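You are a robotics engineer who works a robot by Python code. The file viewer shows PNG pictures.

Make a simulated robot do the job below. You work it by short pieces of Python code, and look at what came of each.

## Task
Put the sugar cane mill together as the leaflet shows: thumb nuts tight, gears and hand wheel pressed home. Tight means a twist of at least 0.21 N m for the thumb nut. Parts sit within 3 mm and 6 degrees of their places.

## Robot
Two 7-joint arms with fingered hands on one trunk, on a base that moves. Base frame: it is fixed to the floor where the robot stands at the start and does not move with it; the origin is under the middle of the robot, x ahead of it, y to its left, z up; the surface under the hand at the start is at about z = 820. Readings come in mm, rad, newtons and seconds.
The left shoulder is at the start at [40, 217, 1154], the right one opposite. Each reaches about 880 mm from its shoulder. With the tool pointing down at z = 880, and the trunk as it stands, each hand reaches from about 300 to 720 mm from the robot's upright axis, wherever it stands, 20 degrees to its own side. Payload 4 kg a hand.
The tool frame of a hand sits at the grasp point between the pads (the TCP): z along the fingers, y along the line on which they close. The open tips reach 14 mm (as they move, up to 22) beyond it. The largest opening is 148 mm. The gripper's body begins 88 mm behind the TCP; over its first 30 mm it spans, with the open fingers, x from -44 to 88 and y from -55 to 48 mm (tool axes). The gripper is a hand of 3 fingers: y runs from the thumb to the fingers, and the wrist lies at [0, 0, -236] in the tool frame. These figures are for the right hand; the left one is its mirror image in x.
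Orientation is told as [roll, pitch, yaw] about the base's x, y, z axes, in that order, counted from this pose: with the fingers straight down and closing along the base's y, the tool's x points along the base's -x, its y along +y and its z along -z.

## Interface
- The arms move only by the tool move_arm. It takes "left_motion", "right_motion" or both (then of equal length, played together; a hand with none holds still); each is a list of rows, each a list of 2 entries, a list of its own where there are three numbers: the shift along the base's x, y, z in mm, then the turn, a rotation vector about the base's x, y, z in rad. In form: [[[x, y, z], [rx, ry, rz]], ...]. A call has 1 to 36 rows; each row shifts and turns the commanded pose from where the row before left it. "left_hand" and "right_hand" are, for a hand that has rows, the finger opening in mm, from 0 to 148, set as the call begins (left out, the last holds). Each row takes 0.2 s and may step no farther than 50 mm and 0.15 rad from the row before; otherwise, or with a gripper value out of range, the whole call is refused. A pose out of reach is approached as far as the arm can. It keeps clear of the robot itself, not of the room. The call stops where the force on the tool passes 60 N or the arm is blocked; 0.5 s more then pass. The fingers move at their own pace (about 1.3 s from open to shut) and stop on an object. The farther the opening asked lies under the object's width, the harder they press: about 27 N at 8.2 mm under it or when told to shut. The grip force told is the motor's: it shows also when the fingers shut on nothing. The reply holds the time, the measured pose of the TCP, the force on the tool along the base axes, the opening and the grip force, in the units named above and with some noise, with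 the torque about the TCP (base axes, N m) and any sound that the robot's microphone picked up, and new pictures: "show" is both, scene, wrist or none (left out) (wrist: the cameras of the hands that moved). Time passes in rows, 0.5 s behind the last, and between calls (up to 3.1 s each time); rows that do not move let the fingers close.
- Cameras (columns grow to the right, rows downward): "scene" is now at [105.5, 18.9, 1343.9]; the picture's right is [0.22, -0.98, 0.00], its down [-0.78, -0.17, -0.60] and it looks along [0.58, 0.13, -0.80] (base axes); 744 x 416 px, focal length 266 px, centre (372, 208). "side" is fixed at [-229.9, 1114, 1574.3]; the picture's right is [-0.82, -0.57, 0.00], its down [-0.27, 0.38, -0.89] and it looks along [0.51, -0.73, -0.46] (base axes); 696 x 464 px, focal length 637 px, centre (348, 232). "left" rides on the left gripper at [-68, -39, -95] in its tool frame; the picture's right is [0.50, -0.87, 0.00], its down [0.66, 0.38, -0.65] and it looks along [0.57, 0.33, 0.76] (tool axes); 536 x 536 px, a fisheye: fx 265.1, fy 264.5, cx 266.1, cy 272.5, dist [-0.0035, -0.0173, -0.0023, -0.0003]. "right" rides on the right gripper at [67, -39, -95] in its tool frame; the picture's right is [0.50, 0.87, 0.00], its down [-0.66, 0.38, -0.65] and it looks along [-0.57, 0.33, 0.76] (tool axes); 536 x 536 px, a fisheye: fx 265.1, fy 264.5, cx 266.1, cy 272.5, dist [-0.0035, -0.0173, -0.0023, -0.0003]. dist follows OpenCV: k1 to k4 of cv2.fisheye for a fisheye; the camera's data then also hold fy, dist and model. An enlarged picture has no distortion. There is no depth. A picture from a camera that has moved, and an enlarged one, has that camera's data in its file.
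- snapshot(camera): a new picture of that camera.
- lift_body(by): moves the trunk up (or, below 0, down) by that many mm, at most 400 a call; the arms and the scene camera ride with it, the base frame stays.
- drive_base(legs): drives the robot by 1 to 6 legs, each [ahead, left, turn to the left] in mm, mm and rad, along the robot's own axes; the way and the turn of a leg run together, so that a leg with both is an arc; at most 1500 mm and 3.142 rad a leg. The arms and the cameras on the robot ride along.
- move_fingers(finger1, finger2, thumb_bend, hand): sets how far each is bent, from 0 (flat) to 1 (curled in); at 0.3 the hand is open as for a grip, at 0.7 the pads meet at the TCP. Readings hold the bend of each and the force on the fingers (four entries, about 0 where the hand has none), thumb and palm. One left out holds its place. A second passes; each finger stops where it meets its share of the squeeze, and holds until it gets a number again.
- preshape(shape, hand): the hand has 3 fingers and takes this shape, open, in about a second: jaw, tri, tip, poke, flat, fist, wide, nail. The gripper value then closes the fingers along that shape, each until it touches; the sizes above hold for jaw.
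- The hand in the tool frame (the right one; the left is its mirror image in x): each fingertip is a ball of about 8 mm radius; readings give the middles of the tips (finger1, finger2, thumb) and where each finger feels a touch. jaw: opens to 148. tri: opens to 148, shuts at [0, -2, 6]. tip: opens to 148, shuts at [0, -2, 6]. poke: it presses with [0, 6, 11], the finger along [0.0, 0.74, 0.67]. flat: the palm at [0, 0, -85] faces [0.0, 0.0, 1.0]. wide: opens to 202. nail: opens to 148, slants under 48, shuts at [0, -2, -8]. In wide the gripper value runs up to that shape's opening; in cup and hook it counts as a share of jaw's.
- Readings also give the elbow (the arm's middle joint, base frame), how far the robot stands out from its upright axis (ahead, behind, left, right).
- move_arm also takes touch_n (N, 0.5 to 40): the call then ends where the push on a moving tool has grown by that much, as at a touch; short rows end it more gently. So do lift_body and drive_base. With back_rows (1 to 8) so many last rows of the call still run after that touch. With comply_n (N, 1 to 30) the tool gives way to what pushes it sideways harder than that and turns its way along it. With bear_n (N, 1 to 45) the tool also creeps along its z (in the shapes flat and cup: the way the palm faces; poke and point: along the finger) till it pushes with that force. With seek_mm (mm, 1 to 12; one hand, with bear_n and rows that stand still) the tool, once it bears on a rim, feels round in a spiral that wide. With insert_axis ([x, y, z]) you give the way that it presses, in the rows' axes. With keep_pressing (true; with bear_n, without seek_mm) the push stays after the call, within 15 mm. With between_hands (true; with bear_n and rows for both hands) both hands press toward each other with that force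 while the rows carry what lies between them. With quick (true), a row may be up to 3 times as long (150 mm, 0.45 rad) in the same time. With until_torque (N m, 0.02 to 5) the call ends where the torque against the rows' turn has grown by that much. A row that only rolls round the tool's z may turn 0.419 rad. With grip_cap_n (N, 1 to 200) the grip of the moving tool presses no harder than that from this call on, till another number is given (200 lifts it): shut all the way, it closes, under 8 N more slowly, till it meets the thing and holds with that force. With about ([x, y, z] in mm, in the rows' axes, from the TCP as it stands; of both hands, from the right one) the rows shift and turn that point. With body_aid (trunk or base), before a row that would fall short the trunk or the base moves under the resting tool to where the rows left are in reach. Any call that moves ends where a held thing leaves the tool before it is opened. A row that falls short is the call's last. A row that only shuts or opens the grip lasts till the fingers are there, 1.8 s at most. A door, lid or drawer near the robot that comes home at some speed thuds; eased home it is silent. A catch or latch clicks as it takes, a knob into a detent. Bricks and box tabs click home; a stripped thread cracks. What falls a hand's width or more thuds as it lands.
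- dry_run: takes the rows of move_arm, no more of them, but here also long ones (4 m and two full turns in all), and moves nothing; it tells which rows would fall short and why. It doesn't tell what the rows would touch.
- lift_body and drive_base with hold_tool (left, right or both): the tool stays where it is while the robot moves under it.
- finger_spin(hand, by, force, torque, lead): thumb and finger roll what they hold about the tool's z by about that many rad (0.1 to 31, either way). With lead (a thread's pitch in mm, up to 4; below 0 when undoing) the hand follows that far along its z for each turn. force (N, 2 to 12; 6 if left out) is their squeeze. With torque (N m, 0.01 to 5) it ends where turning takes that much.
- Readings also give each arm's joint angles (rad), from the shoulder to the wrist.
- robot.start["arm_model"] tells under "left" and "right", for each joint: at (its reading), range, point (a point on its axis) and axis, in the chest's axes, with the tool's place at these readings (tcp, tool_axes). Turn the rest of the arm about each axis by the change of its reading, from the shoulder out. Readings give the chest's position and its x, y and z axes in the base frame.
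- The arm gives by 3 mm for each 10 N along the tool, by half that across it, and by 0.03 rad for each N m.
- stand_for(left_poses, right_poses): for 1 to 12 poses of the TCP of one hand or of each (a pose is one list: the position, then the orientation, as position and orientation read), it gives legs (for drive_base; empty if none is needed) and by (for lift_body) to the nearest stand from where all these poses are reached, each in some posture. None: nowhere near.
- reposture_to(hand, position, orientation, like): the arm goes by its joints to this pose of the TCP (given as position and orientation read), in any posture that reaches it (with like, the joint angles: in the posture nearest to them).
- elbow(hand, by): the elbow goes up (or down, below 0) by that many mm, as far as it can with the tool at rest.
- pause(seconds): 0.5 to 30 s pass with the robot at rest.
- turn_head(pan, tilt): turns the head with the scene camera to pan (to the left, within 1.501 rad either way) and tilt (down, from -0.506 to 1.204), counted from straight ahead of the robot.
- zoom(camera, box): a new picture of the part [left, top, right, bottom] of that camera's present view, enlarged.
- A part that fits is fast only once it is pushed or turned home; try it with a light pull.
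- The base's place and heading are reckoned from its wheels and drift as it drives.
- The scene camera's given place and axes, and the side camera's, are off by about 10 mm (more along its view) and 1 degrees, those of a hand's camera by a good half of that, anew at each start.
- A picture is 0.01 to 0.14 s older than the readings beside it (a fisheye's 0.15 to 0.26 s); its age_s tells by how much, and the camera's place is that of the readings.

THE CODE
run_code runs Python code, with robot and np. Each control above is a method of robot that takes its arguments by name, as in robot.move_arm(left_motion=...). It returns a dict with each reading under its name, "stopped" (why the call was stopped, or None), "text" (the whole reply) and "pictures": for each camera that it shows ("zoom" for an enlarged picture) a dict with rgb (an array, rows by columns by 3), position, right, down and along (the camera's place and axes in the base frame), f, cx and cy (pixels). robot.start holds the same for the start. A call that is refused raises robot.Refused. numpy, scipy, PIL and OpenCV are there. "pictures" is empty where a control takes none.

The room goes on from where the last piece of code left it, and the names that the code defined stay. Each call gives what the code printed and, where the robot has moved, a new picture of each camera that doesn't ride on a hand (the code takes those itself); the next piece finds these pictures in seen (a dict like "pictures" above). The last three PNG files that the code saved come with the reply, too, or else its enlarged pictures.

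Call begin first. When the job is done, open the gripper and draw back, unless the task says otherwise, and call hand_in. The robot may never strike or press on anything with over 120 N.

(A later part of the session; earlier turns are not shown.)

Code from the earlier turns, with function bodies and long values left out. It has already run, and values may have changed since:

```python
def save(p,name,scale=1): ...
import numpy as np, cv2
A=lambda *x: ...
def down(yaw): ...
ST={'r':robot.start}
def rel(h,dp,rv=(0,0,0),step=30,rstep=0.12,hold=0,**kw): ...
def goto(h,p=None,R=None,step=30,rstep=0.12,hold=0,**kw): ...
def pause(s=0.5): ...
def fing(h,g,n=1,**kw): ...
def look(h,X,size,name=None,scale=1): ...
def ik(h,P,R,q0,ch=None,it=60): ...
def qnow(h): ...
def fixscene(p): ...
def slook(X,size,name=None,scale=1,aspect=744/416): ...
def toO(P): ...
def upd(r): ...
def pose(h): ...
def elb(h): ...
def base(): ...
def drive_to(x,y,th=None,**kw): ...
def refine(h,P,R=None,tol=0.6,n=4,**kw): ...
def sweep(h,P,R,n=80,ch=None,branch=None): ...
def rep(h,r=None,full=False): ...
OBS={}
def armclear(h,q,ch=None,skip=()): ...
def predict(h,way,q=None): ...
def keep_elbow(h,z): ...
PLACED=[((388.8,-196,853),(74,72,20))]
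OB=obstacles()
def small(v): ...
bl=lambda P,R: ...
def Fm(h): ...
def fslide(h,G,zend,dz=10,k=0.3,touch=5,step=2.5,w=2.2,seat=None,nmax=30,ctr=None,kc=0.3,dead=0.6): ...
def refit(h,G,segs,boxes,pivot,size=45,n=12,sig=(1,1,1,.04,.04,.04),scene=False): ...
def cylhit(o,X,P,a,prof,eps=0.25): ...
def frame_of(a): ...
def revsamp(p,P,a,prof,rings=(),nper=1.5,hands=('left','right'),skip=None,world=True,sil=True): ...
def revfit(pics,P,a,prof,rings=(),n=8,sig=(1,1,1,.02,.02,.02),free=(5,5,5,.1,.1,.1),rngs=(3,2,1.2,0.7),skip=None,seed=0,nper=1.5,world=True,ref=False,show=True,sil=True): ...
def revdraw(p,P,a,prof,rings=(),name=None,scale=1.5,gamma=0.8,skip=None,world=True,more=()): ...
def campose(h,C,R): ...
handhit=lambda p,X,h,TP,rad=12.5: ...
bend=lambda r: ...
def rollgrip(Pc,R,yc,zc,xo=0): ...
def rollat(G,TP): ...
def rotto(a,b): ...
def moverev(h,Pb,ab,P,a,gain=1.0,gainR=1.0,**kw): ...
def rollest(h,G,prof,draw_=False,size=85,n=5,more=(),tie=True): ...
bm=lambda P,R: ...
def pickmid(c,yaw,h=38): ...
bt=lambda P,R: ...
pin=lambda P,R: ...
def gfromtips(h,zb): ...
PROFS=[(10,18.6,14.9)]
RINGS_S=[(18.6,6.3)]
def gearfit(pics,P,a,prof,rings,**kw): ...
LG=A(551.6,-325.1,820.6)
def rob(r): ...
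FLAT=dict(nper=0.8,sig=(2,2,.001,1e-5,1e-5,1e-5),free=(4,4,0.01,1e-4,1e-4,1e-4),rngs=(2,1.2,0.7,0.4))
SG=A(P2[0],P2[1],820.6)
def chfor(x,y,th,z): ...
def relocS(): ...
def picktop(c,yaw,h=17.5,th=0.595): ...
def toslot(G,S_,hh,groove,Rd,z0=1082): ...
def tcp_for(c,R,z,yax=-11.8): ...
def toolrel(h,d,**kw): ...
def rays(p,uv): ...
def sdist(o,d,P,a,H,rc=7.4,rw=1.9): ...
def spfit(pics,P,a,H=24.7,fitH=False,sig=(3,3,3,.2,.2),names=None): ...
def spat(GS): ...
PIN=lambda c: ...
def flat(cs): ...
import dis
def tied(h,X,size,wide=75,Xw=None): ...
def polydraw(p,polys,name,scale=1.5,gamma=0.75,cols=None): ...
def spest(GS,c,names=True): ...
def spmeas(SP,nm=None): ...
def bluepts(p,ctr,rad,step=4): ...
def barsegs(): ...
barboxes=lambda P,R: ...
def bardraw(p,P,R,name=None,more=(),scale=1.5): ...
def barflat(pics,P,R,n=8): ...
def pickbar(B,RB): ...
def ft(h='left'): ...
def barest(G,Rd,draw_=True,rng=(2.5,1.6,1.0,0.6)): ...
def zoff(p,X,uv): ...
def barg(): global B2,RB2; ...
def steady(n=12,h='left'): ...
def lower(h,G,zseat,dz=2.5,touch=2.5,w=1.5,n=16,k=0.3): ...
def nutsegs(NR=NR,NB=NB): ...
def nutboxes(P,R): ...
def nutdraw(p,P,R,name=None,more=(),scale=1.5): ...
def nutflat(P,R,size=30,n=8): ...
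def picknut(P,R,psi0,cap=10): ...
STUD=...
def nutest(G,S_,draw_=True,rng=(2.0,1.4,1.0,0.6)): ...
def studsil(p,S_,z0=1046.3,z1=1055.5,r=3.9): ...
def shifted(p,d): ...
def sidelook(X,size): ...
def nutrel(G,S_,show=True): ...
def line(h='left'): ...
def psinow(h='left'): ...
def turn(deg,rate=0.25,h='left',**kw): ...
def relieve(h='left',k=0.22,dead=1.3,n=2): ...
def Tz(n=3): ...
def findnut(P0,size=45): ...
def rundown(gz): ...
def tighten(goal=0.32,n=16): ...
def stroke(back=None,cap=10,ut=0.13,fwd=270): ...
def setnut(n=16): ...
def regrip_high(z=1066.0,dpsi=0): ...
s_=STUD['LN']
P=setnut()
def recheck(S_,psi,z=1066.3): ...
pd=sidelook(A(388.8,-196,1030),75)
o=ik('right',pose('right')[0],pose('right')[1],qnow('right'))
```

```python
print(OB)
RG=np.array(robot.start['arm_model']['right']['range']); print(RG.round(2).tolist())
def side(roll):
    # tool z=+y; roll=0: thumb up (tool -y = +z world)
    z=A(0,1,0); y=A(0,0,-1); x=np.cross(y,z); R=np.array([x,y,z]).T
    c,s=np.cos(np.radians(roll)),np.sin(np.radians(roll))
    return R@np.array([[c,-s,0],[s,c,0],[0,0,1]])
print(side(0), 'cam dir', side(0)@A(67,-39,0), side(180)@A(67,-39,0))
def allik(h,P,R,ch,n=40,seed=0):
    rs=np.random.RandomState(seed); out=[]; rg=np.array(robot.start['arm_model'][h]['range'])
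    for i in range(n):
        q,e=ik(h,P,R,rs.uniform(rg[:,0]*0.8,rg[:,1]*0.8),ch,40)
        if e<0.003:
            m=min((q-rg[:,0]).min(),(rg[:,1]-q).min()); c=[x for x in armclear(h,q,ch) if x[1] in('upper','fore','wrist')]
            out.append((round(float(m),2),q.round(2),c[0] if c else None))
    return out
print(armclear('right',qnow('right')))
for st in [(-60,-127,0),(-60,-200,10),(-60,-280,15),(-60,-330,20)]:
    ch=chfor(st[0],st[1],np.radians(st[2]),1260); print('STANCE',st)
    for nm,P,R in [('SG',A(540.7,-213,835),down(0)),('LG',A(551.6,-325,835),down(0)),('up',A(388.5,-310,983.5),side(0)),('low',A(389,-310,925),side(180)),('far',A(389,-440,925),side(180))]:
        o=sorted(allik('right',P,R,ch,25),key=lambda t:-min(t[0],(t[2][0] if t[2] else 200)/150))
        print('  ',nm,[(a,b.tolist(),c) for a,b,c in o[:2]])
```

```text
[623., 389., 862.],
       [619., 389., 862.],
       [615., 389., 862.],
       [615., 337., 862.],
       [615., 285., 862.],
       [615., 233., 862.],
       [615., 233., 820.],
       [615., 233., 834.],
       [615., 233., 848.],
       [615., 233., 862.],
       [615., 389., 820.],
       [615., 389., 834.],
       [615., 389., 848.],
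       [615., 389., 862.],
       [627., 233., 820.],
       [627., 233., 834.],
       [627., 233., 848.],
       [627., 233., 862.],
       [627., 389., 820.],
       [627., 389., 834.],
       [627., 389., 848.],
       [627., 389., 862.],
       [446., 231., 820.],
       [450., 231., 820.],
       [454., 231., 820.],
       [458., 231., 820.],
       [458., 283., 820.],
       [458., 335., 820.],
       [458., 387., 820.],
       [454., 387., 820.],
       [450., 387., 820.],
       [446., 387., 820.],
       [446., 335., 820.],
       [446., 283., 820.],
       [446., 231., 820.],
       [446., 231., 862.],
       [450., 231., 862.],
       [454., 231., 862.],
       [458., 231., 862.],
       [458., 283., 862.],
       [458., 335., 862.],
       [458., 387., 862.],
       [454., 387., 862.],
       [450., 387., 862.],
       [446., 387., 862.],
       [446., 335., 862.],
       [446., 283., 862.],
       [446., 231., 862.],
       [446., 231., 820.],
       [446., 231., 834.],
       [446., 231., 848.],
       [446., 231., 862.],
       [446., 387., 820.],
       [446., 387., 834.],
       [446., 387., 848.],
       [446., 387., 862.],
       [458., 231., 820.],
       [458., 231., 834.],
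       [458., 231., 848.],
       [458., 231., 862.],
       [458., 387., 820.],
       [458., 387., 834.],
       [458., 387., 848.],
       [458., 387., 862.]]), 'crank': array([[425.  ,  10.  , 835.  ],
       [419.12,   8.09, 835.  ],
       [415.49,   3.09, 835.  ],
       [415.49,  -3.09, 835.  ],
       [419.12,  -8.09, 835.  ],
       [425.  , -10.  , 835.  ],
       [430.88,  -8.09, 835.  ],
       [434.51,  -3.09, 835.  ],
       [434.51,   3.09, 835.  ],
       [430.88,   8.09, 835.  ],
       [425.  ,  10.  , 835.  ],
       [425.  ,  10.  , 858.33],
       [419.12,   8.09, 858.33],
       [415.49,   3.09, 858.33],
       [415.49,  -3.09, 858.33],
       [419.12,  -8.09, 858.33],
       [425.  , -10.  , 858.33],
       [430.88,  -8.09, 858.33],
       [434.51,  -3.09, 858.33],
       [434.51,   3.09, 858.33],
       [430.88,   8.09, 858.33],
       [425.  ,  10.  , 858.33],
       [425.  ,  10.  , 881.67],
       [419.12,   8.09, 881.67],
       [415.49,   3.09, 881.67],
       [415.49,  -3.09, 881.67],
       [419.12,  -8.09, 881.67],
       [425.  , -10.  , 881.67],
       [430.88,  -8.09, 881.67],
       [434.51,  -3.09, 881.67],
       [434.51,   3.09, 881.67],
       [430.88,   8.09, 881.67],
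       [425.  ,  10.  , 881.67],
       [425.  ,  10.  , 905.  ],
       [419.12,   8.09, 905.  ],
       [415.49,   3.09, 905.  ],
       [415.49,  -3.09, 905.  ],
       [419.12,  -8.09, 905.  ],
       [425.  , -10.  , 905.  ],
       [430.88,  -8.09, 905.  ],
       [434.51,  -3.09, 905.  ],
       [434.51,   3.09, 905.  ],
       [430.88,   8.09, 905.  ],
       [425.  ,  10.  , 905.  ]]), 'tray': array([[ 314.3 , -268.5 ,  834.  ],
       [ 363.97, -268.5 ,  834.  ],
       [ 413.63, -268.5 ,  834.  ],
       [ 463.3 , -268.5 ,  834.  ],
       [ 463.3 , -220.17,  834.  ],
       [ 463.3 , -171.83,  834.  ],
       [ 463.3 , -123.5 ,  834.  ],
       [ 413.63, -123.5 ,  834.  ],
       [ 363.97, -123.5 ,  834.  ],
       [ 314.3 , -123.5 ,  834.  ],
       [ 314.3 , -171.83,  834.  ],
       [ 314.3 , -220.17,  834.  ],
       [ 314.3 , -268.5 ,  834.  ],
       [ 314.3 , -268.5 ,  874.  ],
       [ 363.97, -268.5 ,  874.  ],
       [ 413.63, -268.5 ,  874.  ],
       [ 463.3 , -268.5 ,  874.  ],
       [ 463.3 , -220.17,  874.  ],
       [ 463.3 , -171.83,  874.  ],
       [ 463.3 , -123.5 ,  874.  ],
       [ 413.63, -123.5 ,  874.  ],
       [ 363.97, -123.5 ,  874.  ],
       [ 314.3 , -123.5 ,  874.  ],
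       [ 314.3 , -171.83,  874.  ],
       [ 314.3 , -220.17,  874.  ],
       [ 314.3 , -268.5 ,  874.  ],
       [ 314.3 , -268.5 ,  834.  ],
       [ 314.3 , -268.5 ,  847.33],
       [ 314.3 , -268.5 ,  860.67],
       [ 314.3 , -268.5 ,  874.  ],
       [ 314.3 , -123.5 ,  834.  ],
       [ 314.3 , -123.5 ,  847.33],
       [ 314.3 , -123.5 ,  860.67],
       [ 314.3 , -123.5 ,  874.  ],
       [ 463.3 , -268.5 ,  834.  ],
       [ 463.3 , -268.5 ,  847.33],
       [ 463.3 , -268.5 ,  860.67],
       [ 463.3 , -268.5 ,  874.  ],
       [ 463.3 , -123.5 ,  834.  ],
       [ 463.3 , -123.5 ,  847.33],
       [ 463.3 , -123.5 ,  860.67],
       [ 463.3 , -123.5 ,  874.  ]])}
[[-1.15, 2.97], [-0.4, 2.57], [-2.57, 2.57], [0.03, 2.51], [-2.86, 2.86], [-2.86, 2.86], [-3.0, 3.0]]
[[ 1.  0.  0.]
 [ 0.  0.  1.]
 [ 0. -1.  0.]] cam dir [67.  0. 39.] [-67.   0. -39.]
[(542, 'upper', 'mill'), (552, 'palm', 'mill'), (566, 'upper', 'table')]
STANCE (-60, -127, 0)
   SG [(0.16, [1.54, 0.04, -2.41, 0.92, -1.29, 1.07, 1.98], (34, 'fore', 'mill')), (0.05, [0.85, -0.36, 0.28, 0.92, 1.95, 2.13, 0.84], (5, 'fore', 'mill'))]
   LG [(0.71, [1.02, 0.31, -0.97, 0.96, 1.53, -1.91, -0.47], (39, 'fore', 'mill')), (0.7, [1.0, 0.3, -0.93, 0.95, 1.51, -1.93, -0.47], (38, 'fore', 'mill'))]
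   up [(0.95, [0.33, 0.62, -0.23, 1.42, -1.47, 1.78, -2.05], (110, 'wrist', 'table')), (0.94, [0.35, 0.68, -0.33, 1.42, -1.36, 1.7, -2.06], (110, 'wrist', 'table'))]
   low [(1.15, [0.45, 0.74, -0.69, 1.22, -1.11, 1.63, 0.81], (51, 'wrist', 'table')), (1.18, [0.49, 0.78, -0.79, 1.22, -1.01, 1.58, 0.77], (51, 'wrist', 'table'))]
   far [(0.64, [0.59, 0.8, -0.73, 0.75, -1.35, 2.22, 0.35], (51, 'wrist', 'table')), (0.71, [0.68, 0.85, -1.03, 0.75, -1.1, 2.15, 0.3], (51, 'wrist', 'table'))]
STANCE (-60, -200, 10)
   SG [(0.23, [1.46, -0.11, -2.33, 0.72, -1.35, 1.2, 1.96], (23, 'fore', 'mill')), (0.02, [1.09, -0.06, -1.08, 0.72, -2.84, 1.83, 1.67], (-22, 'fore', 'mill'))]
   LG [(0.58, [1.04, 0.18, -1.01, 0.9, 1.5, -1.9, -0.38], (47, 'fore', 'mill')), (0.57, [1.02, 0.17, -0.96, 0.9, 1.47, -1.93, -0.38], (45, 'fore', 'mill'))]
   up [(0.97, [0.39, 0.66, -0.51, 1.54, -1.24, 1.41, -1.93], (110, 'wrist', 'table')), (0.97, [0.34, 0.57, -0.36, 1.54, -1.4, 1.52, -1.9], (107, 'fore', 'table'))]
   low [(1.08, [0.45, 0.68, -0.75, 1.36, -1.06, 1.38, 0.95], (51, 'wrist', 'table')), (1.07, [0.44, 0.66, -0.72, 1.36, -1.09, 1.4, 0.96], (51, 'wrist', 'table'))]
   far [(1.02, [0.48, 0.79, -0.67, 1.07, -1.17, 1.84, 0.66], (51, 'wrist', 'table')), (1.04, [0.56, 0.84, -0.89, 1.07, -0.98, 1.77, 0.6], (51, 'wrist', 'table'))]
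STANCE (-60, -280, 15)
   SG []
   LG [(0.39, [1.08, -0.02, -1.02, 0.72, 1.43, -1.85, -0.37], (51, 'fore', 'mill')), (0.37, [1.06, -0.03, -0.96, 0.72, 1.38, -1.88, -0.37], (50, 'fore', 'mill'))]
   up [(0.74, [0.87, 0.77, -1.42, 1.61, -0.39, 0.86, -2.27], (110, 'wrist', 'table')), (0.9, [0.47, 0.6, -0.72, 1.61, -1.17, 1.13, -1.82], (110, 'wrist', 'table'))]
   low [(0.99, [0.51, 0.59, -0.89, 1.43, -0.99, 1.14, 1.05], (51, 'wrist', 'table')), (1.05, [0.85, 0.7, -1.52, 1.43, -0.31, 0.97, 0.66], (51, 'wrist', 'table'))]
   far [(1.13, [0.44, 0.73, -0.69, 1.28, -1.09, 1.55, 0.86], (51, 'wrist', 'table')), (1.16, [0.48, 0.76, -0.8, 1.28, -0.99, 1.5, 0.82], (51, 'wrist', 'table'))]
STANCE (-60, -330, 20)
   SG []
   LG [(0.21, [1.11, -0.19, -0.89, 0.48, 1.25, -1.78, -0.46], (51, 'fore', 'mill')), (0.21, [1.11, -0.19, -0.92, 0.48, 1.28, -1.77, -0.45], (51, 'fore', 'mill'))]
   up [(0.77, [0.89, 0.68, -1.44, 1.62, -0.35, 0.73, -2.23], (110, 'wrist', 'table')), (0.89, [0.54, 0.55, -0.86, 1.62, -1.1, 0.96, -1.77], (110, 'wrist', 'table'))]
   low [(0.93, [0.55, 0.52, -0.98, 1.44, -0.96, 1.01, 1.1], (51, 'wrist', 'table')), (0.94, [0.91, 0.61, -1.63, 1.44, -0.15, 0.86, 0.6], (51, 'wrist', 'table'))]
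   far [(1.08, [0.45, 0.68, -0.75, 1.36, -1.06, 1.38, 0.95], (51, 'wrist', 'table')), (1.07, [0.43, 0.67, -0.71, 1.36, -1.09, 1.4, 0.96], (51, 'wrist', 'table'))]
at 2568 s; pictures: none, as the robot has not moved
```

```python
for k in ('rollA','top2'): OB.pop(k,None)
OB['nuts']=np.array([[x+dx,y+dy,1065] for x in(356,421.5) for y in(-111.3,-280.7) for dx in(-15,15) for dy in(-15,15)],float)
for st in [(-50,-300,30),(-50,-350,40),(-50,-400,45),(-50,-420,55),(-50,-330,50)]:
    ch=chfor(st[0],st[1],np.radians(st[2]),1240); print('STANCE',st)
    for nm,P,R in [('SG',A(540.7,-213,835),down(0)),('LG',A(551.6,-325,835),down(0)),('up',A(388.5,-310,983.5),side(0)),('low',A(389,-310,925),side(180)),('far',A(389,-440,925),side(180))]:
        o=sorted(allik('right',P,R,ch,25),key=lambda t:-min(t[0],(t[2][0] if t[2] else 200)/150))
        print('  ',nm,[(a,b.tolist(),c) for a,b,c in o[:2]])
```

```text
STANCE (-50, -300, 30)
   SG []
   LG [(0.38, [1.06, -0.03, -0.95, 0.83, 1.43, -1.99, -0.24], (39, 'fore', 'nuts')), (0.36, [1.03, -0.05, -0.86, 0.83, 1.37, -2.03, -0.25], (37, 'fore', 'nuts'))]
   up [(0.8, [0.9, 0.78, -1.43, 1.71, -0.35, 0.74, -2.21], (110, 'wrist', 'table')), (0.8, [0.55, 0.66, -0.86, 1.71, -1.04, 0.94, -1.76], (110, 'wrist', 'table'))]
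   low [(0.97, [0.51, 0.61, -0.91, 1.55, -0.98, 1.02, 1.16], (51, 'wrist', 'table')), (0.97, [0.9, 0.71, -1.58, 1.55, -0.2, 0.85, 0.66], (51, 'wrist', 'table'))]
   far [(1.09, [0.41, 0.76, -0.69, 1.43, -1.05, 1.41, 0.97], (51, 'wrist', 'table')), (0.8, [0.25, 0.4, -0.03, 1.43, -1.8, 1.94, 1.05], (51, 'wrist', 'table'))]
STANCE (-50, -350, 40)
   SG []
   LG [(0.22, [1.47, -0.19, -2.29, 0.63, -1.38, 1.29, 1.94], (48, 'fore', 'nuts')), (0.22, [1.08, -0.19, -0.85, 0.63, 1.28, -1.92, -0.31], (38, 'fore', 'nuts'))]
   up [(0.79, [0.91, 0.68, -1.46, 1.72, -0.32, 0.61, -2.17], (110, 'wrist', 'table')), (0.8, [0.58, 0.57, -0.93, 1.72, -1.08, 0.83, -1.67], (103, 'upper', 'table'))]
   low [(0.95, [0.58, 0.55, -1.04, 1.55, -0.9, 0.87, 1.18], (51, 'wrist', 'table')), (0.88, [0.96, 0.61, -1.68, 1.55, -0.02, 0.74, 0.57], (51, 'wrist', 'table'))]
   far [(1.02, [0.44, 0.71, -0.77, 1.5, -1.01, 1.25, 1.05], (51, 'wrist', 'table')), (1.02, [0.77, 0.84, -1.38, 1.5, -0.44, 1.08, 0.72], (51, 'wrist', 'table'))]
STANCE (-50, -400, 45)
   SG []
   LG []
   up [(0.82, [0.93, 0.56, -1.48, 1.7, -0.29, 0.5, -2.14], (110, 'wrist', 'table')), (0.82, [0.8, 0.54, -1.28, 1.7, -0.68, 0.56, -1.85], (110, 'wrist', 'table'))]
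   low [(0.88, [0.68, 0.48, -1.22, 1.53, -0.73, 0.71, 1.13], (51, 'wrist', 'table')), (0.8, [1.01, 0.5, -1.76, 1.53, 0.16, 0.66, 0.47], (51, 'wrist', 'table'))]
   far [(0.97, [0.48, 0.66, -0.86, 1.54, -0.98, 1.1, 1.12], (51, 'wrist', 'table')), (0.97, [0.85, 0.77, -1.5, 1.54, -0.3, 0.93, 0.69], (51, 'wrist', 'table'))]
STANCE (-50, -420, 55)
   SG []
   LG []
   up [(0.83, [0.93, 0.52, -1.49, 1.68, -0.27, 0.46, -2.14], (110, 'wrist', 'table')), (0.83, [0.85, 0.51, -1.37, 1.68, -0.54, 0.49, -1.93], (110, 'wrist', 'table'))]
   low [(0.86, [0.74, 0.45, -1.32, 1.51, -0.58, 0.64, 1.05], (51, 'wrist', 'table')), (0.78, [1.02, 0.46, -1.79, 1.51, 0.24, 0.63, 0.42], (51, 'wrist', 'table'))]
   far [(0.96, [0.49, 0.63, -0.88, 1.55, -0.98, 1.04, 1.14], (51, 'wrist', 'table')), (0.96, [0.88, 0.74, -1.55, 1.55, -0.24, 0.87, 0.67], (51, 'wrist', 'table'))]
STANCE (-50, -330, 50)
   SG []
   LG [(0.3, [1.07, -0.1, -0.92, 0.73, 1.37, -1.95, -0.26], (39, 'fore', 'nuts')), (0.28, [1.05, -0.12, -0.86, 0.74, 1.32, -1.98, -0.27], (38, 'fore', 'nuts'))]
   up [(0.79, [0.9, 0.72, -1.45, 1.72, -0.33, 0.66, -2.18], (110, 'wrist', 'table')), (0.79, [0.57, 0.61, -0.9, 1.72, -1.06, 0.87, -1.71], (107, 'upper', 'table'))]
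   low [(0.96, [0.55, 0.58, -1.0, 1.56, -0.92, 0.92, 1.16], (51, 'wrist', 'table')), (0.93, [0.93, 0.66, -1.64, 1.56, -0.1, 0.78, 0.61], (51, 'wrist', 'table'))]
   far [(1.04, [0.42, 0.74, -0.73, 1.48, -1.02, 1.31, 1.02], (51, 'wrist', 'table')), (1.04, [0.74, 0.87, -1.32, 1.48, -0.49, 1.14, 0.72], (51, 'wrist', 'table'))]
at 2568 s; pictures: none, as the robot has not moved
```

```python
for st in [(-50,-40,0,1290),(-50,-60,15,1290),(-50,-120,0,1290),(-50,-180,0,1290),(-50,-180,-10,1290),(-50,-120,0,1330),(-50,-180,0,1330)]:
    ch=chfor(st[0],st[1],np.radians(st[2]),st[3]); print('STANCE',st)
    for nm,P,R in [('SG',A(540.7,-213,835),down(0)),('LG',A(551.6,-325,835),down(0)),('far',A(389,-420,925),side(180))]:
        o=sorted(allik('right',P,R,ch,40 if nm=='SG' else 20),key=lambda t:-min(t[0]*1.5,(t[2][0] if t[2] else 200)/150))
        print('  ',nm,[(a,b.tolist(),c) for a,b,c in o[:(3 if nm=='SG' else 1)]])
```

```text
STANCE (-50, -40, 0, 1290)
   SG [(0.1, [1.53, 0.2, -2.47, 1.02, -1.27, 0.94, 1.94], (30, 'fore', 'nuts')), (0.04, [1.52, -0.37, 2.47, 1.02, 0.76, 0.93, 0.88], (50, 'fore', 'nuts')), (0.22, [0.76, -0.18, 0.2, 1.02, 0.49, -2.18, -0.88], (8, 'fore', 'nuts'))]
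   LG [(0.1, [1.5, 0.37, -2.47, 0.92, -1.21, 0.98, 1.65], (39, 'fore', 'nuts'))]
   far []
STANCE (-50, -60, 15, 1290)
   SG [(0.11, [1.52, 0.17, -2.46, 1.01, -1.29, 0.95, 1.97], (30, 'fore', 'nuts')), (0.11, [0.78, -0.29, 0.39, 1.01, 1.94, 2.1, 0.7], (13, 'fore', 'nuts')), (0.19, [0.76, -0.21, 0.21, 1.01, 0.46, -2.17, -0.87], (5, 'fore', 'nuts'))]
   LG [(0.09, [1.51, 0.35, -2.47, 0.94, -1.22, 0.97, 1.7], (41, 'fore', 'nuts'))]
   far []
STANCE (-50, -120, 0, 1290)
   SG [(0.16, [1.48, 0.05, -2.4, 0.92, -1.33, 1.02, 2.01], (25, 'fore', 'nuts')), (0.02, [1.52, 0.01, -2.55, 0.92, -1.13, 0.95, 1.98], (29, 'fore', 'nuts')), (0.02, [1.52, 0.01, -2.55, 0.92, -1.13, 0.95, 1.98], (29, 'fore', 'nuts'))]
   LG [(0.72, [0.97, 0.32, -0.99, 0.95, 1.49, -1.83, -0.52], (23, 'fore', 'nuts'))]
   far [(0.64, [0.56, 0.75, -0.73, 0.71, -1.38, 2.22, 0.29], (51, 'wrist', 'table'))]
STANCE (-50, -180, 0, 1290)
   SG [(0.24, [1.42, -0.07, -2.32, 0.77, -1.4, 1.13, 2.01], (18, 'fore', 'nuts')), (0.02, [1.47, -0.13, -2.55, 0.77, -1.11, 1.03, 1.97], (23, 'fore', 'nuts')), (0.02, [1.47, -0.13, -2.55, 0.77, -1.11, 1.03, 1.97], (23, 'fore', 'nuts'))]
   LG [(0.61, [0.99, 0.21, -1.01, 0.91, 1.46, -1.83, -0.44], (30, 'fore', 'nuts'))]
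   far [(0.95, [0.46, 0.74, -0.67, 0.98, -1.23, 1.9, 0.56], (51, 'wrist', 'table'))]
STANCE (-50, -180, -10, 1290)
   SG [(0.24, [1.42, -0.07, -2.32, 0.77, -1.4, 1.13, 2.0], (18, 'fore', 'nuts')), (0.02, [1.47, -0.13, -2.55, 0.77, -1.1, 1.03, 1.96], (22, 'fore', 'nuts')), (0.02, [1.47, -0.13, -2.55, 0.77, -1.1, 1.03, 1.96], (22, 'fore', 'nuts'))]
   LG [(0.61, [0.99, 0.21, -1.01, 0.9, 1.46, -1.83, -0.44], (30, 'fore', 'nuts'))]
   far [(0.95, [0.46, 0.74, -0.67, 0.98, -1.23, 1.9, 0.56], (51, 'wrist', 'table'))]
STANCE (-50, -120, 0, 1330)
   SG [(0.22, [1.36, 0.03, -2.35, 0.77, -1.38, 1.04, 1.95], (23, 'fore', 'nuts')), (0.03, [0.82, -0.37, 0.47, 0.77, -0.02, -1.81, -1.04], (5, 'fore', 'nuts')), (0.02, [1.4, -0.02, -2.55, 0.77, 2.53, -0.95, -0.73], (28, 'fore', 'nuts'))]
   LG [(0.11, [1.4, 0.2, -2.45, 0.8, -1.21, 0.96, 1.75], (43, 'fore', 'nuts'))]
   far []
STANCE (-50, -180, 0, 1330)
   SG [(0.29, [1.29, -0.11, -2.27, 0.57, -1.44, 1.15, 1.91], (15, 'fore', 'nuts')), (0.02, [1.34, -0.17, -2.55, 0.57, 2.61, -1.07, -0.7], (19, 'fore', 'nuts')), (0.02, [1.34, -0.16, -2.55, 0.57, -1.11, 1.07, 1.87], (19, 'fore', 'nuts'))]
   LG [(0.14, [1.38, 0.1, -2.42, 0.75, -1.26, 1.01, 1.83], (45, 'fore', 'nuts'))]
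   far [(0.7, [0.51, 0.65, -0.72, 0.74, -1.34, 2.05, 0.36], (51, 'wrist', 'table'))]
at 2568 s; pictures: none, as the robot has not moved
```

```python
print(chfor(0,0,30,1200))
for st in [(-50,-200,15,1250),(-50,-280,25,1250),(-50,-330,35,1250),(-50,-400,45,1250),(-50,-330,50,1250),(-50,-420,60,1250)]:
    ch=chfor(*st); print('STANCE',st)
    for nm,P,R in [('SG',A(540.7,-213,835),down(0)),('LG',A(551.6,-325,835),down(0)),('up',A(388.5,-310,983.5),side(0)),('low',A(389,-310,925),side(180)),('far',A(389,-440,925),side(180))]:
        o=sorted(allik('right',P,R,ch,40 if nm=='SG' else 20),key=lambda t:-min(t[0]*1.2,(t[2][0] if t[2] else 200)/120))
        print('  ',nm,[(a,b.tolist(),c) for a,b,c in o[:(3 if nm=='SG' else 1)]])
```

```text
(array([   6.89,    1.36, 1200.  ]), array([[ 0.87, -0.5 ,  0.  ],
       [ 0.5 ,  0.87,  0.  ],
       [ 0.  ,  0.  ,  1.  ]]))
STANCE (-50, -200, 15, 1250)
   SG [(0.1, [1.65, 0.25, -2.47, 1.26, -1.36, 0.92, 2.37], (40, 'fore', 'nuts')), (0.02, [1.68, 0.22, -2.55, 1.26, -1.25, 0.86, 2.35], (42, 'fore', 'nuts')), (0.08, [0.73, -0.32, 0.36, 1.26, 0.42, -2.41, -0.63], (-6, 'fore', 'mill'))]
   LG [(0.76, [0.84, 0.56, -0.82, 1.36, 1.63, -2.11, -0.06], (47, 'fore', 'nuts'))]
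   up [(0.73, [-0.07, 0.76, -0.02, 1.78, -1.23, 1.36, -1.87], (110, 'wrist', 'table'))]
   low [(0.9, [-0.01, 0.86, -0.32, 1.61, -0.98, 1.27, 0.97], (51, 'wrist', 'table'))]
   far [(1.05, [-0.11, 0.95, -0.13, 1.33, -1.06, 1.74, 0.69], (51, 'wrist', 'table'))]
STANCE (-50, -280, 25, 1250)
   SG [(0.16, [1.63, 0.33, -2.4, 1.29, -1.47, 0.96, 2.54], (45, 'fore', 'nuts')), (0.88, [1.1, 0.48, -1.3, 1.29, 1.72, -1.8, 0.2], (10, 'fore', 'nuts')), (0.02, [1.68, 0.27, -2.55, 1.29, -1.28, 0.85, 2.52], (47, 'fore', 'nuts'))]
   LG [(0.72, [0.78, 0.62, -0.77, 1.47, 1.66, -2.14, 0.14], (58, 'fore', 'nuts'))]
   up [(0.56, [-0.24, 0.8, -0.0, 1.96, -1.1, 1.01, -1.8], (110, 'wrist', 'table'))]
   low [(0.73, [-0.2, 0.83, -0.2, 1.78, -0.91, 0.99, 1.05], (51, 'wrist', 'table'))]
   far [(0.73, [-0.42, 0.82, 0.19, 1.59, -1.06, 1.5, 0.86], (51, 'wrist', 'table'))]
STANCE (-50, -330, 35, 1250)
   SG [(1.01, [1.09, 0.61, -1.33, 1.37, 1.74, -1.75, 0.31], (25, 'fore', 'nuts')), (0.16, [1.64, 0.46, -2.4, 1.37, -1.53, 0.95, 2.68], (50, 'fore', 'nuts')), (0.94, [0.97, 0.57, -1.1, 1.37, 1.69, -1.93, 0.33], (17, 'fore', 'nuts'))]
   LG [(0.8, [0.72, 0.77, -0.77, 1.56, 1.7, -2.07, 0.26], (64, 'fore', 'nuts'))]
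   up [(0.45, [-0.44, 0.81, 0.1, 2.06, -0.99, 0.79, -1.81], (110, 'wrist', 'table'))]
   low [(0.63, [-0.4, 0.78, -0.04, 1.88, -0.87, 0.85, 1.06], (51, 'wrist', 'table'))]
   far [(0.53, [-0.62, 0.68, 0.4, 1.73, -1.07, 1.4, 0.92], (51, 'wrist', 'table'))]
STANCE (-50, -400, 45, 1250)
   SG [(1.09, [1.1, 0.69, -1.34, 1.35, 1.76, -1.71, 0.39], (35, 'fore', 'nuts')), (0.24, [1.61, 0.57, -2.32, 1.35, -1.61, 1.02, 2.76], (53, 'fore', 'nuts')), (0.97, [0.97, 0.65, -1.08, 1.35, 1.7, -1.89, 0.41], (27, 'fore', 'nuts'))]
   LG [(0.84, [0.67, 0.85, -0.74, 1.6, 1.7, -2.03, 0.38], (67, 'wrist', 'nuts'))]
   up [(0.37, [0.58, 1.42, -1.61, 2.14, 0.92, 0.85, 2.62], (110, 'wrist', 'table'))]
   low [(0.55, [-0.49, 0.74, 0.01, 1.97, -0.78, 0.64, 1.06], (51, 'wrist', 'table'))]
   far [(0.42, [-0.73, 0.55, 0.48, 1.86, -1.05, 1.22, 0.99], (51, 'wrist', 'table'))]
STANCE (-50, -330, 50, 1250)
   SG [(0.88, [1.02, 1.0, -1.34, 1.63, 1.74, -1.61, 0.41], (43, 'fore', 'nuts')), (0.88, [0.82, 0.96, -1.03, 1.63, 1.72, -1.8, 0.44], (35, 'fore', 'nuts')), (0.18, [1.58, -0.22, 2.22, 1.63, -1.26, -1.08, -1.82], (41, 'fore', 'nuts'))]
   LG [(0.74, [0.5, 1.21, -0.79, 1.77, 1.71, -1.68, 0.27], (67, 'wrist', 'nuts'))]
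   up [(0.4, [-0.37, 0.1, 0.95, 2.11, -1.78, 1.77, -1.74], (60, 'fore', 'table'))]
   low [(0.41, [-0.74, 0.54, 0.42, 1.94, -0.97, 1.01, 1.03], (51, 'wrist', 'table'))]
   far [(0.32, [-0.83, 0.41, 0.77, 1.72, -1.17, 1.6, 0.84], (51, 'wrist', 'table'))]
STANCE (-50, -420, 60, 1250)
   SG [(0.96, [1.03, 1.03, -1.35, 1.55, 1.76, -1.57, 0.47], (50, 'fore', 'nuts')), (0.96, [0.82, 0.99, -1.03, 1.55, 1.73, -1.76, 0.5], (43, 'fore', 'nuts')), (0.25, [1.56, -0.15, 2.19, 1.55, -1.27, -1.12, -1.62], (44, 'fore', 'nuts'))]
   LG [(0.75, [0.44, 1.23, -0.73, 1.76, 1.71, -1.66, 0.39], (67, 'wrist', 'nuts'))]
   up [(0.32, [-0.38, 0.01, 0.94, 2.2, -1.81, 1.58, -1.63], (56, 'fore', 'table'))]
   low [(0.38, [-0.77, 0.51, 0.36, 2.02, -0.83, 0.72, 1.02], (51, 'wrist', 'table'))]
   far [(0.27, [-0.88, 0.28, 0.76, 1.86, -1.09, 1.34, 0.92], (51, 'wrist', 'table'))]
at 2568 s; pictures: none, as the robot has not moved
```

```python
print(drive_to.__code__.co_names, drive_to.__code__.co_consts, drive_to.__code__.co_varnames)
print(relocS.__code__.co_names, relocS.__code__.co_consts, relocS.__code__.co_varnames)
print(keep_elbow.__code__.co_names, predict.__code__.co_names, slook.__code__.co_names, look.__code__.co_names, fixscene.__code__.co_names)
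print([ (i.opname,i.argrepr) for i in dis.get_instructions(drive_to)][:70])
```

```text
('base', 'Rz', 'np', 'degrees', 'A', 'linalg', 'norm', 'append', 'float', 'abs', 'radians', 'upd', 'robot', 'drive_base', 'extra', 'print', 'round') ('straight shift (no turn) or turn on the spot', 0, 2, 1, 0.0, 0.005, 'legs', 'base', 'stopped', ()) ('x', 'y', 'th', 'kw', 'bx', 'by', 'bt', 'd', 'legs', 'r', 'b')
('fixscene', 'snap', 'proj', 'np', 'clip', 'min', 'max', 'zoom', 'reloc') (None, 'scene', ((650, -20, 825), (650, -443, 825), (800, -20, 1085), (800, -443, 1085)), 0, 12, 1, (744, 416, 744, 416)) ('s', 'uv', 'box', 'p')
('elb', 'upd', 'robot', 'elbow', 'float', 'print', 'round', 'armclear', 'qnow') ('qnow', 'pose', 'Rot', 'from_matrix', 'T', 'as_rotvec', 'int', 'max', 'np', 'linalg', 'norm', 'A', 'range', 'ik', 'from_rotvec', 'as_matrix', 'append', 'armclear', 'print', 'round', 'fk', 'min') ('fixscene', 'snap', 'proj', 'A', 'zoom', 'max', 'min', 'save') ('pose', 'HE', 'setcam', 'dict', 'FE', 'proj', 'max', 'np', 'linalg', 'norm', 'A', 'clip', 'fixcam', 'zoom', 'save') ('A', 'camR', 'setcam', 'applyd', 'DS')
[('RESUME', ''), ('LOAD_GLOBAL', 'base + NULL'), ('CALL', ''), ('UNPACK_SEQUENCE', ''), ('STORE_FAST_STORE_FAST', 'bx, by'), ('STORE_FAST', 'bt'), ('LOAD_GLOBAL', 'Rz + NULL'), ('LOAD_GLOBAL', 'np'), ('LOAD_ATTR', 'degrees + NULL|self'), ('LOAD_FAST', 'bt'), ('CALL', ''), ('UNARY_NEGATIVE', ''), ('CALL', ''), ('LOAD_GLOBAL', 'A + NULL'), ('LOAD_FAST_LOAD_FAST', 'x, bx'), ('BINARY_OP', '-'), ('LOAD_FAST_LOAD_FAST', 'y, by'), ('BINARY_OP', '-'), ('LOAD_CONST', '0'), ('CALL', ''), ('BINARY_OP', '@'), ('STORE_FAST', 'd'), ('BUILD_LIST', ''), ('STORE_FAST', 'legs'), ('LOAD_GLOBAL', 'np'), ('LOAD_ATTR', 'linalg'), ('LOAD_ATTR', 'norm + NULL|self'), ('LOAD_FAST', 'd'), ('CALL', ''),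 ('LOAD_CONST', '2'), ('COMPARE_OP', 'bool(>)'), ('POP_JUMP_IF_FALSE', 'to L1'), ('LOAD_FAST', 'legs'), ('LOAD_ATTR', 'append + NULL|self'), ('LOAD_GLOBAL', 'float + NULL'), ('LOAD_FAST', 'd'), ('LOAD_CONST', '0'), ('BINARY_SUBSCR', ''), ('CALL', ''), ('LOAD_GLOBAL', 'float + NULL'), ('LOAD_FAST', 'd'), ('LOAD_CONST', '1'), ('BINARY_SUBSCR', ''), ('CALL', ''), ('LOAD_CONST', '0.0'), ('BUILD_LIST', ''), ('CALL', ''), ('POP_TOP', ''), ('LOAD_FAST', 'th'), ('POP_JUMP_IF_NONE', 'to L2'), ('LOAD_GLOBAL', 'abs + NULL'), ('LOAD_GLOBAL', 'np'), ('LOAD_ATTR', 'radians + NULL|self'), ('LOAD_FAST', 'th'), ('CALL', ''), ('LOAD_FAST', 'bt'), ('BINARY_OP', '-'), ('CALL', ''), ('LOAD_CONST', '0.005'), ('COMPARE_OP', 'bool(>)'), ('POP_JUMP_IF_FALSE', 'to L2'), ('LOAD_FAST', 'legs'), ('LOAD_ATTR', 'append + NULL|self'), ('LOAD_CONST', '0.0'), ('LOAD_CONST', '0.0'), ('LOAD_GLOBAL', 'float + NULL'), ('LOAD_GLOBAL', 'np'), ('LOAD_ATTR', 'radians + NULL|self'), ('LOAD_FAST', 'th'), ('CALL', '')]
at 2568 s; pictures: none, as the robot has not moved
```

```python
drive_to(-125,-370,40)
drive_to(-62,-370)
r=upd(robot.turn_head(pan=-0.5,tilt=0.66)); 
r=upd(robot.lift_body(by=1250-ST['r']['chest position'][2])); pause()
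print(relocS()); print(base(), ST['r']['chest position']); rep('right',full=True); rep('left')
```

```text
base -124.4 -365.5 41.18 None
base -67.6 -368.7 41.46 None
reloc [620] d [ 2.61 -1.45] yaw -0.148 resid [0.   0.   0.09]
{'position': array([  53.91, -328.3 , 1452.61]), 'right': array([ 0.23, -0.97, -0.01]), 'down': array([-0.61, -0.14, -0.78]), 'along': array([ 0.76,  0.19, -0.62]), 'f': 814.9, 'cx': 289.9, 'cy': 235.8, 'age_s': 0.029, 'rgb': array([[[177, 143, 107],
        [178, 145, 109],
        [177, 145, 107],
        ...,
        [ 89,  74,  62],
        [ 88,  73,  61],
        [ 89,  73,  60]],

       [[177, 144, 108],
        [177, 143, 107],
        [177, 144, 107],
        ...,
        [ 91,  78,  64],
        [ 91,  77,  64],
        [ 91,  77,  63]],

       [[178, 145, 108],
        [177, 143, 107],
        [177, 143, 106],
        ...,
        [ 92,  79,  65],
        [ 92,  78,  64],
        [ 92,  79,  65]],

       ...,

       [[156,  31,  23],
        [ 94,   0,   0],
        [ 55,   0,   0],
        ...,
        [ 40,  28,   0],
        [ 40,  28,   0],
        [ 42,  30,   0]],

       [[120,  13,   7],
        [ 75,   0,   0],
        [ 50,   0,   0],
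        ...,
        [ 45,  32,   0],
        [ 45,  32,   0],
        [ 47,  33,   0]],

       [[109,  14,  10],
        [ 61,   0,   0],
        [ 44,   0,   0],
        ...,
        [ 48,  35,   1],
        [ 48,  35,   0],
        [ 58,  44,   7]]], shape=(416, 744, 3), dtype=uint8), 'cam': 'scene', 'given': (array([  50.89, -331.04, 1465.2 ]), array([[ 0.22, -0.6 ,  0.77],
       [-0.98, -0.14,  0.17],
       [ 0.  , -0.79, -0.62]]))}
(np.float64(-65.72142134717544), np.float64(-368.566103281628), np.float64(0.7211029519564268)) [-61.7, -366.1, 1250.9]
right pos [ 506.7 -442.9 1256.9] z [-0.0, -0.001, -1.0] x [-0.75 -0.66  0.  ] F [0.12, 0.04, 0.15] T [-0.01, 0.01, 0.0] gap 147.9 grip 0.0 stop: None
   tips [[70.6, 41.7, 6.5], [-71.2, 40.9, 6.3], [-0.2, -81.6, 6.6]] ff [0.0, 0.0, 0.0, 0.0] bend [0.3, 0.3, 0.3] touch None 
   q [2.566, 1.166, -2.073, 1.74, -2.122, 2.499, 1.14] elb [ 405. -687. 1384.]
left pos [-102.7  173.7 1127.6] z [0.001, -0.003, -1.0] x [ 0.28 -0.96  0.  ] F [0.06, 0.13, 0.01] T [0.0, -0.01, -0.02] gap 43.2 grip 0.0 stop: None
at 2578 s; pictures: scene, side, 4136_zoom.png
```

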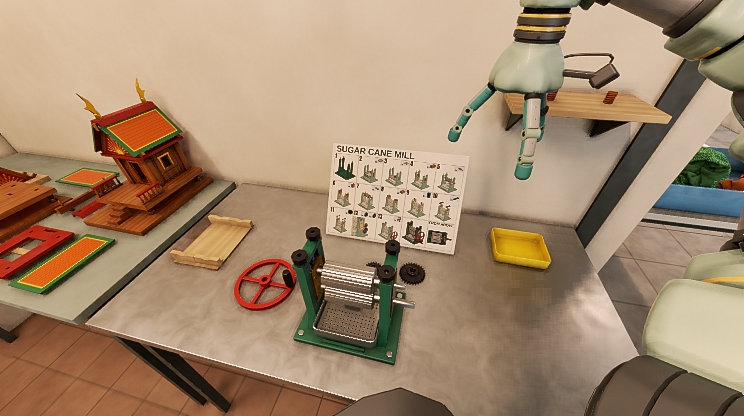

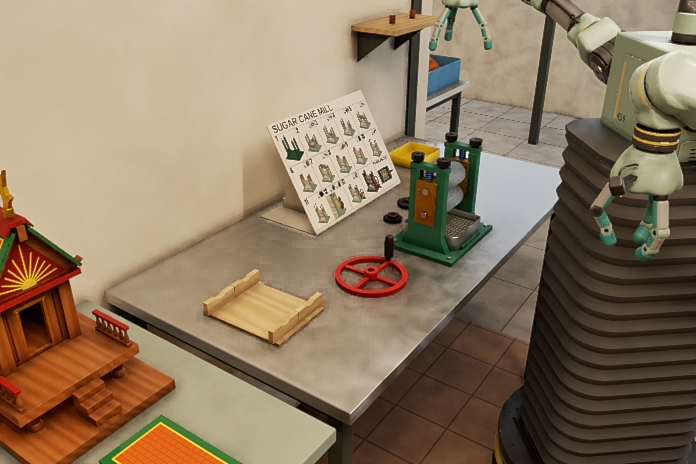

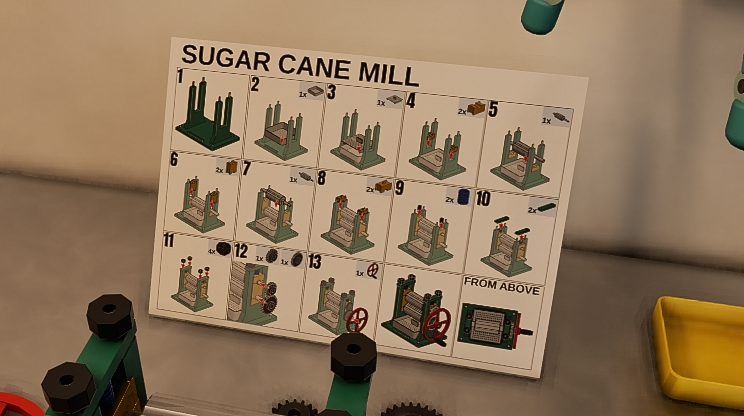

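```python
print(SG,LG)
for psi in (60,120,180):
    print('psi',psi)
    way=[(A(545,-400,1130),down((41+psi)/2)),(A(545,-300,1000),down(psi)),(A(541,-213,930),down(psi)),(A(541,-213,835),down(psi))]
    predict('right',way)
ps=slook(A(389,-305,955),60,'a.png',1.5)
```

```text
[ 540.66 -213.05  820.6 ] [ 551.6 -325.1  820.6]
psi 60
   -> [ 545. -400. 1130.] q [ 2.14  1.17 -1.97  1.76 -2.02  2.05  1.27] elb [ 436. -655. 1333.] err 0.000 (200, 'palm', 'nuts')
   -> [ 545. -300. 1000.] q [ 1.76  0.95 -1.91  1.67 -1.97  1.65  1.43] elb [ 471. -565. 1286.] err 0.000 (79, 'palm', 'nuts')
   -> [ 541. -213.  930.] q [ 1.58  0.7  -1.87  1.43 -1.97  1.52  1.52] elb [ 476. -473. 1245.] err 0.000 (61, 'palm', 'nuts')
   -> [ 541. -213.  835.] q [ 1.39  0.65 -1.86  1.3  -1.99  1.35  1.54] elb [ 468. -457. 1187.] err 0.000 (42, 'fore', 'nuts')
psi 120
   -> [ 545. -400. 1130.] q [ 2.19  1.16 -2.03  1.76 -1.99  2.01  0.76] elb [ 434. -655. 1339.] err 0.000 (200, 'palm', 'nuts')
   -> [ 545. -300. 1000.] q [ 1.83  0.93 -2.01  1.67 -1.91  1.58  0.41] elb [ 470. -562. 1299.] err 0.000 (79, 'palm', 'nuts')
   -> [ 541. -213.  930.] q [ 1.63  0.69 -1.97  1.43 -1.89  1.45  0.49] elb [ 475. -469. 1257.] err 0.000 (61, 'palm', 'nuts')
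   -> [ 541. -213.  835.] q [ 1.43  0.63 -1.96  1.3  -1.91  1.29  0.52] elb [ 469. -451. 1198.] err 0.000 (44, 'fore', 'nuts')
psi 180
   -> [ 545. -400. 1130.] q [ 2.23  1.15 -2.09  1.76 -1.95  1.97  0.25] elb [ 432. -655. 1345.] err 0.001 (200, 'palm', 'nuts')
   -> [ 545. -300. 1000.] q [ 1.88  0.92 -2.1   1.67 -1.85  1.52 -0.62] elb [ 469. -558. 1311.] err 0.000 (79, 'palm', 'nuts')
   -> [ 541. -213.  930.] q [ 1.67  0.68 -2.04  1.43 -1.82  1.39 -0.54] elb [ 475. -465. 1268.] err 0.000 (61, 'palm', 'nuts')
   -> [ 541. -213.  835.] q [ 1.47  0.62 -2.03  1.3  -1.85  1.23 -0.51] elb [ 470. -446. 1207.] err 0.000 (45, 'fore', 'nuts')
at 2578 s; pictures: a.png
```

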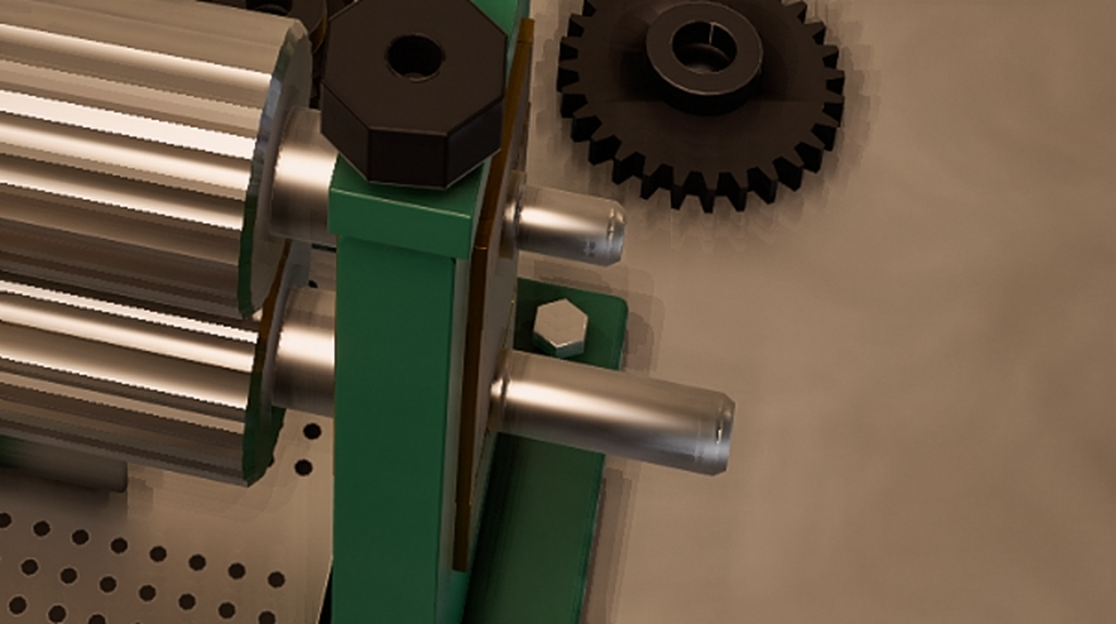

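```python
H='right'
fing(H,70)
goto(H,A(545,-400,1130),down(110),step=22,rstep=0.12)
goto(H,A(545,-300,1000),down(180),step=18,rstep=0.12); print(armclear(H,qnow(H))[:3],elb(H))
goto(H,A(541,-213,930),down(180),step=15,rstep=0.1); print(armclear(H,qnow(H))[:3],elb(H))
goto(H,A(541,-213,875),down(180),step=10); pause(); print(armclear(H,qnow(H))[:3],elb(H)); rep(H,full=True)
pa=look(H,SG+A(0,0,10),42)
o=revfit([pa],SG,A(0,0,1),PROFS,RINGS_S,**FLAT); print(o)
i=revdraw(pa,o[0],o[1],PROFS+[(0,10,26)],RINGS_S,'a.png')
```

```text
[(79, 'palm', 'nuts'), (95, 'palm', 'mill'), (114, 'wrist', 'nuts')] [ 466.58 -560.22 1311.7 ]
[(64, 'palm', 'nuts'), (74, 'palm', 'mill'), (75, 'wrist', 'nuts')] [ 474.7  -470.79 1268.3 ]
[(60, 'wrist', 'nuts'), (64, 'fore', 'nuts'), (68, 'palm', 'mill')] [ 473.77 -462.39 1233.2 ]
right pos [ 539.2 -215.9  875.5] z [0.002, 0.001, -1.0] x [1. 0. 0.] F [-0.09, -0.27, -0.32] T [0.01, -0.01, -0.01] gap 69.9 grip 0.0 stop: None
   tips [[37.1, 21.9, 6.1], [-36.9, 21.2, 5.9], [-0.1, -42.6, 5.7]] ff [0.1, 0.0, 0.1, 0.0] bend [0.51, 0.51, 0.51] touch None 
   q [1.562, 0.675, -2.025, 1.417, -1.874, 1.311, -0.494] elb [ 474. -462. 1233.]
  revfit [0.42, 0.42, 0.4, 0.39] P [ 540.82 -211.98  820.6 ] a [-0.0, -0.0, 1.0] d [ 0.16  1.07 -0.  ] [ 0. -0. -0.]
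(array([ 540.82, -211.98,  820.6 ]), array([-0., -0.,  1.]))
at 2590 s; pictures: scene, side, a.png
```

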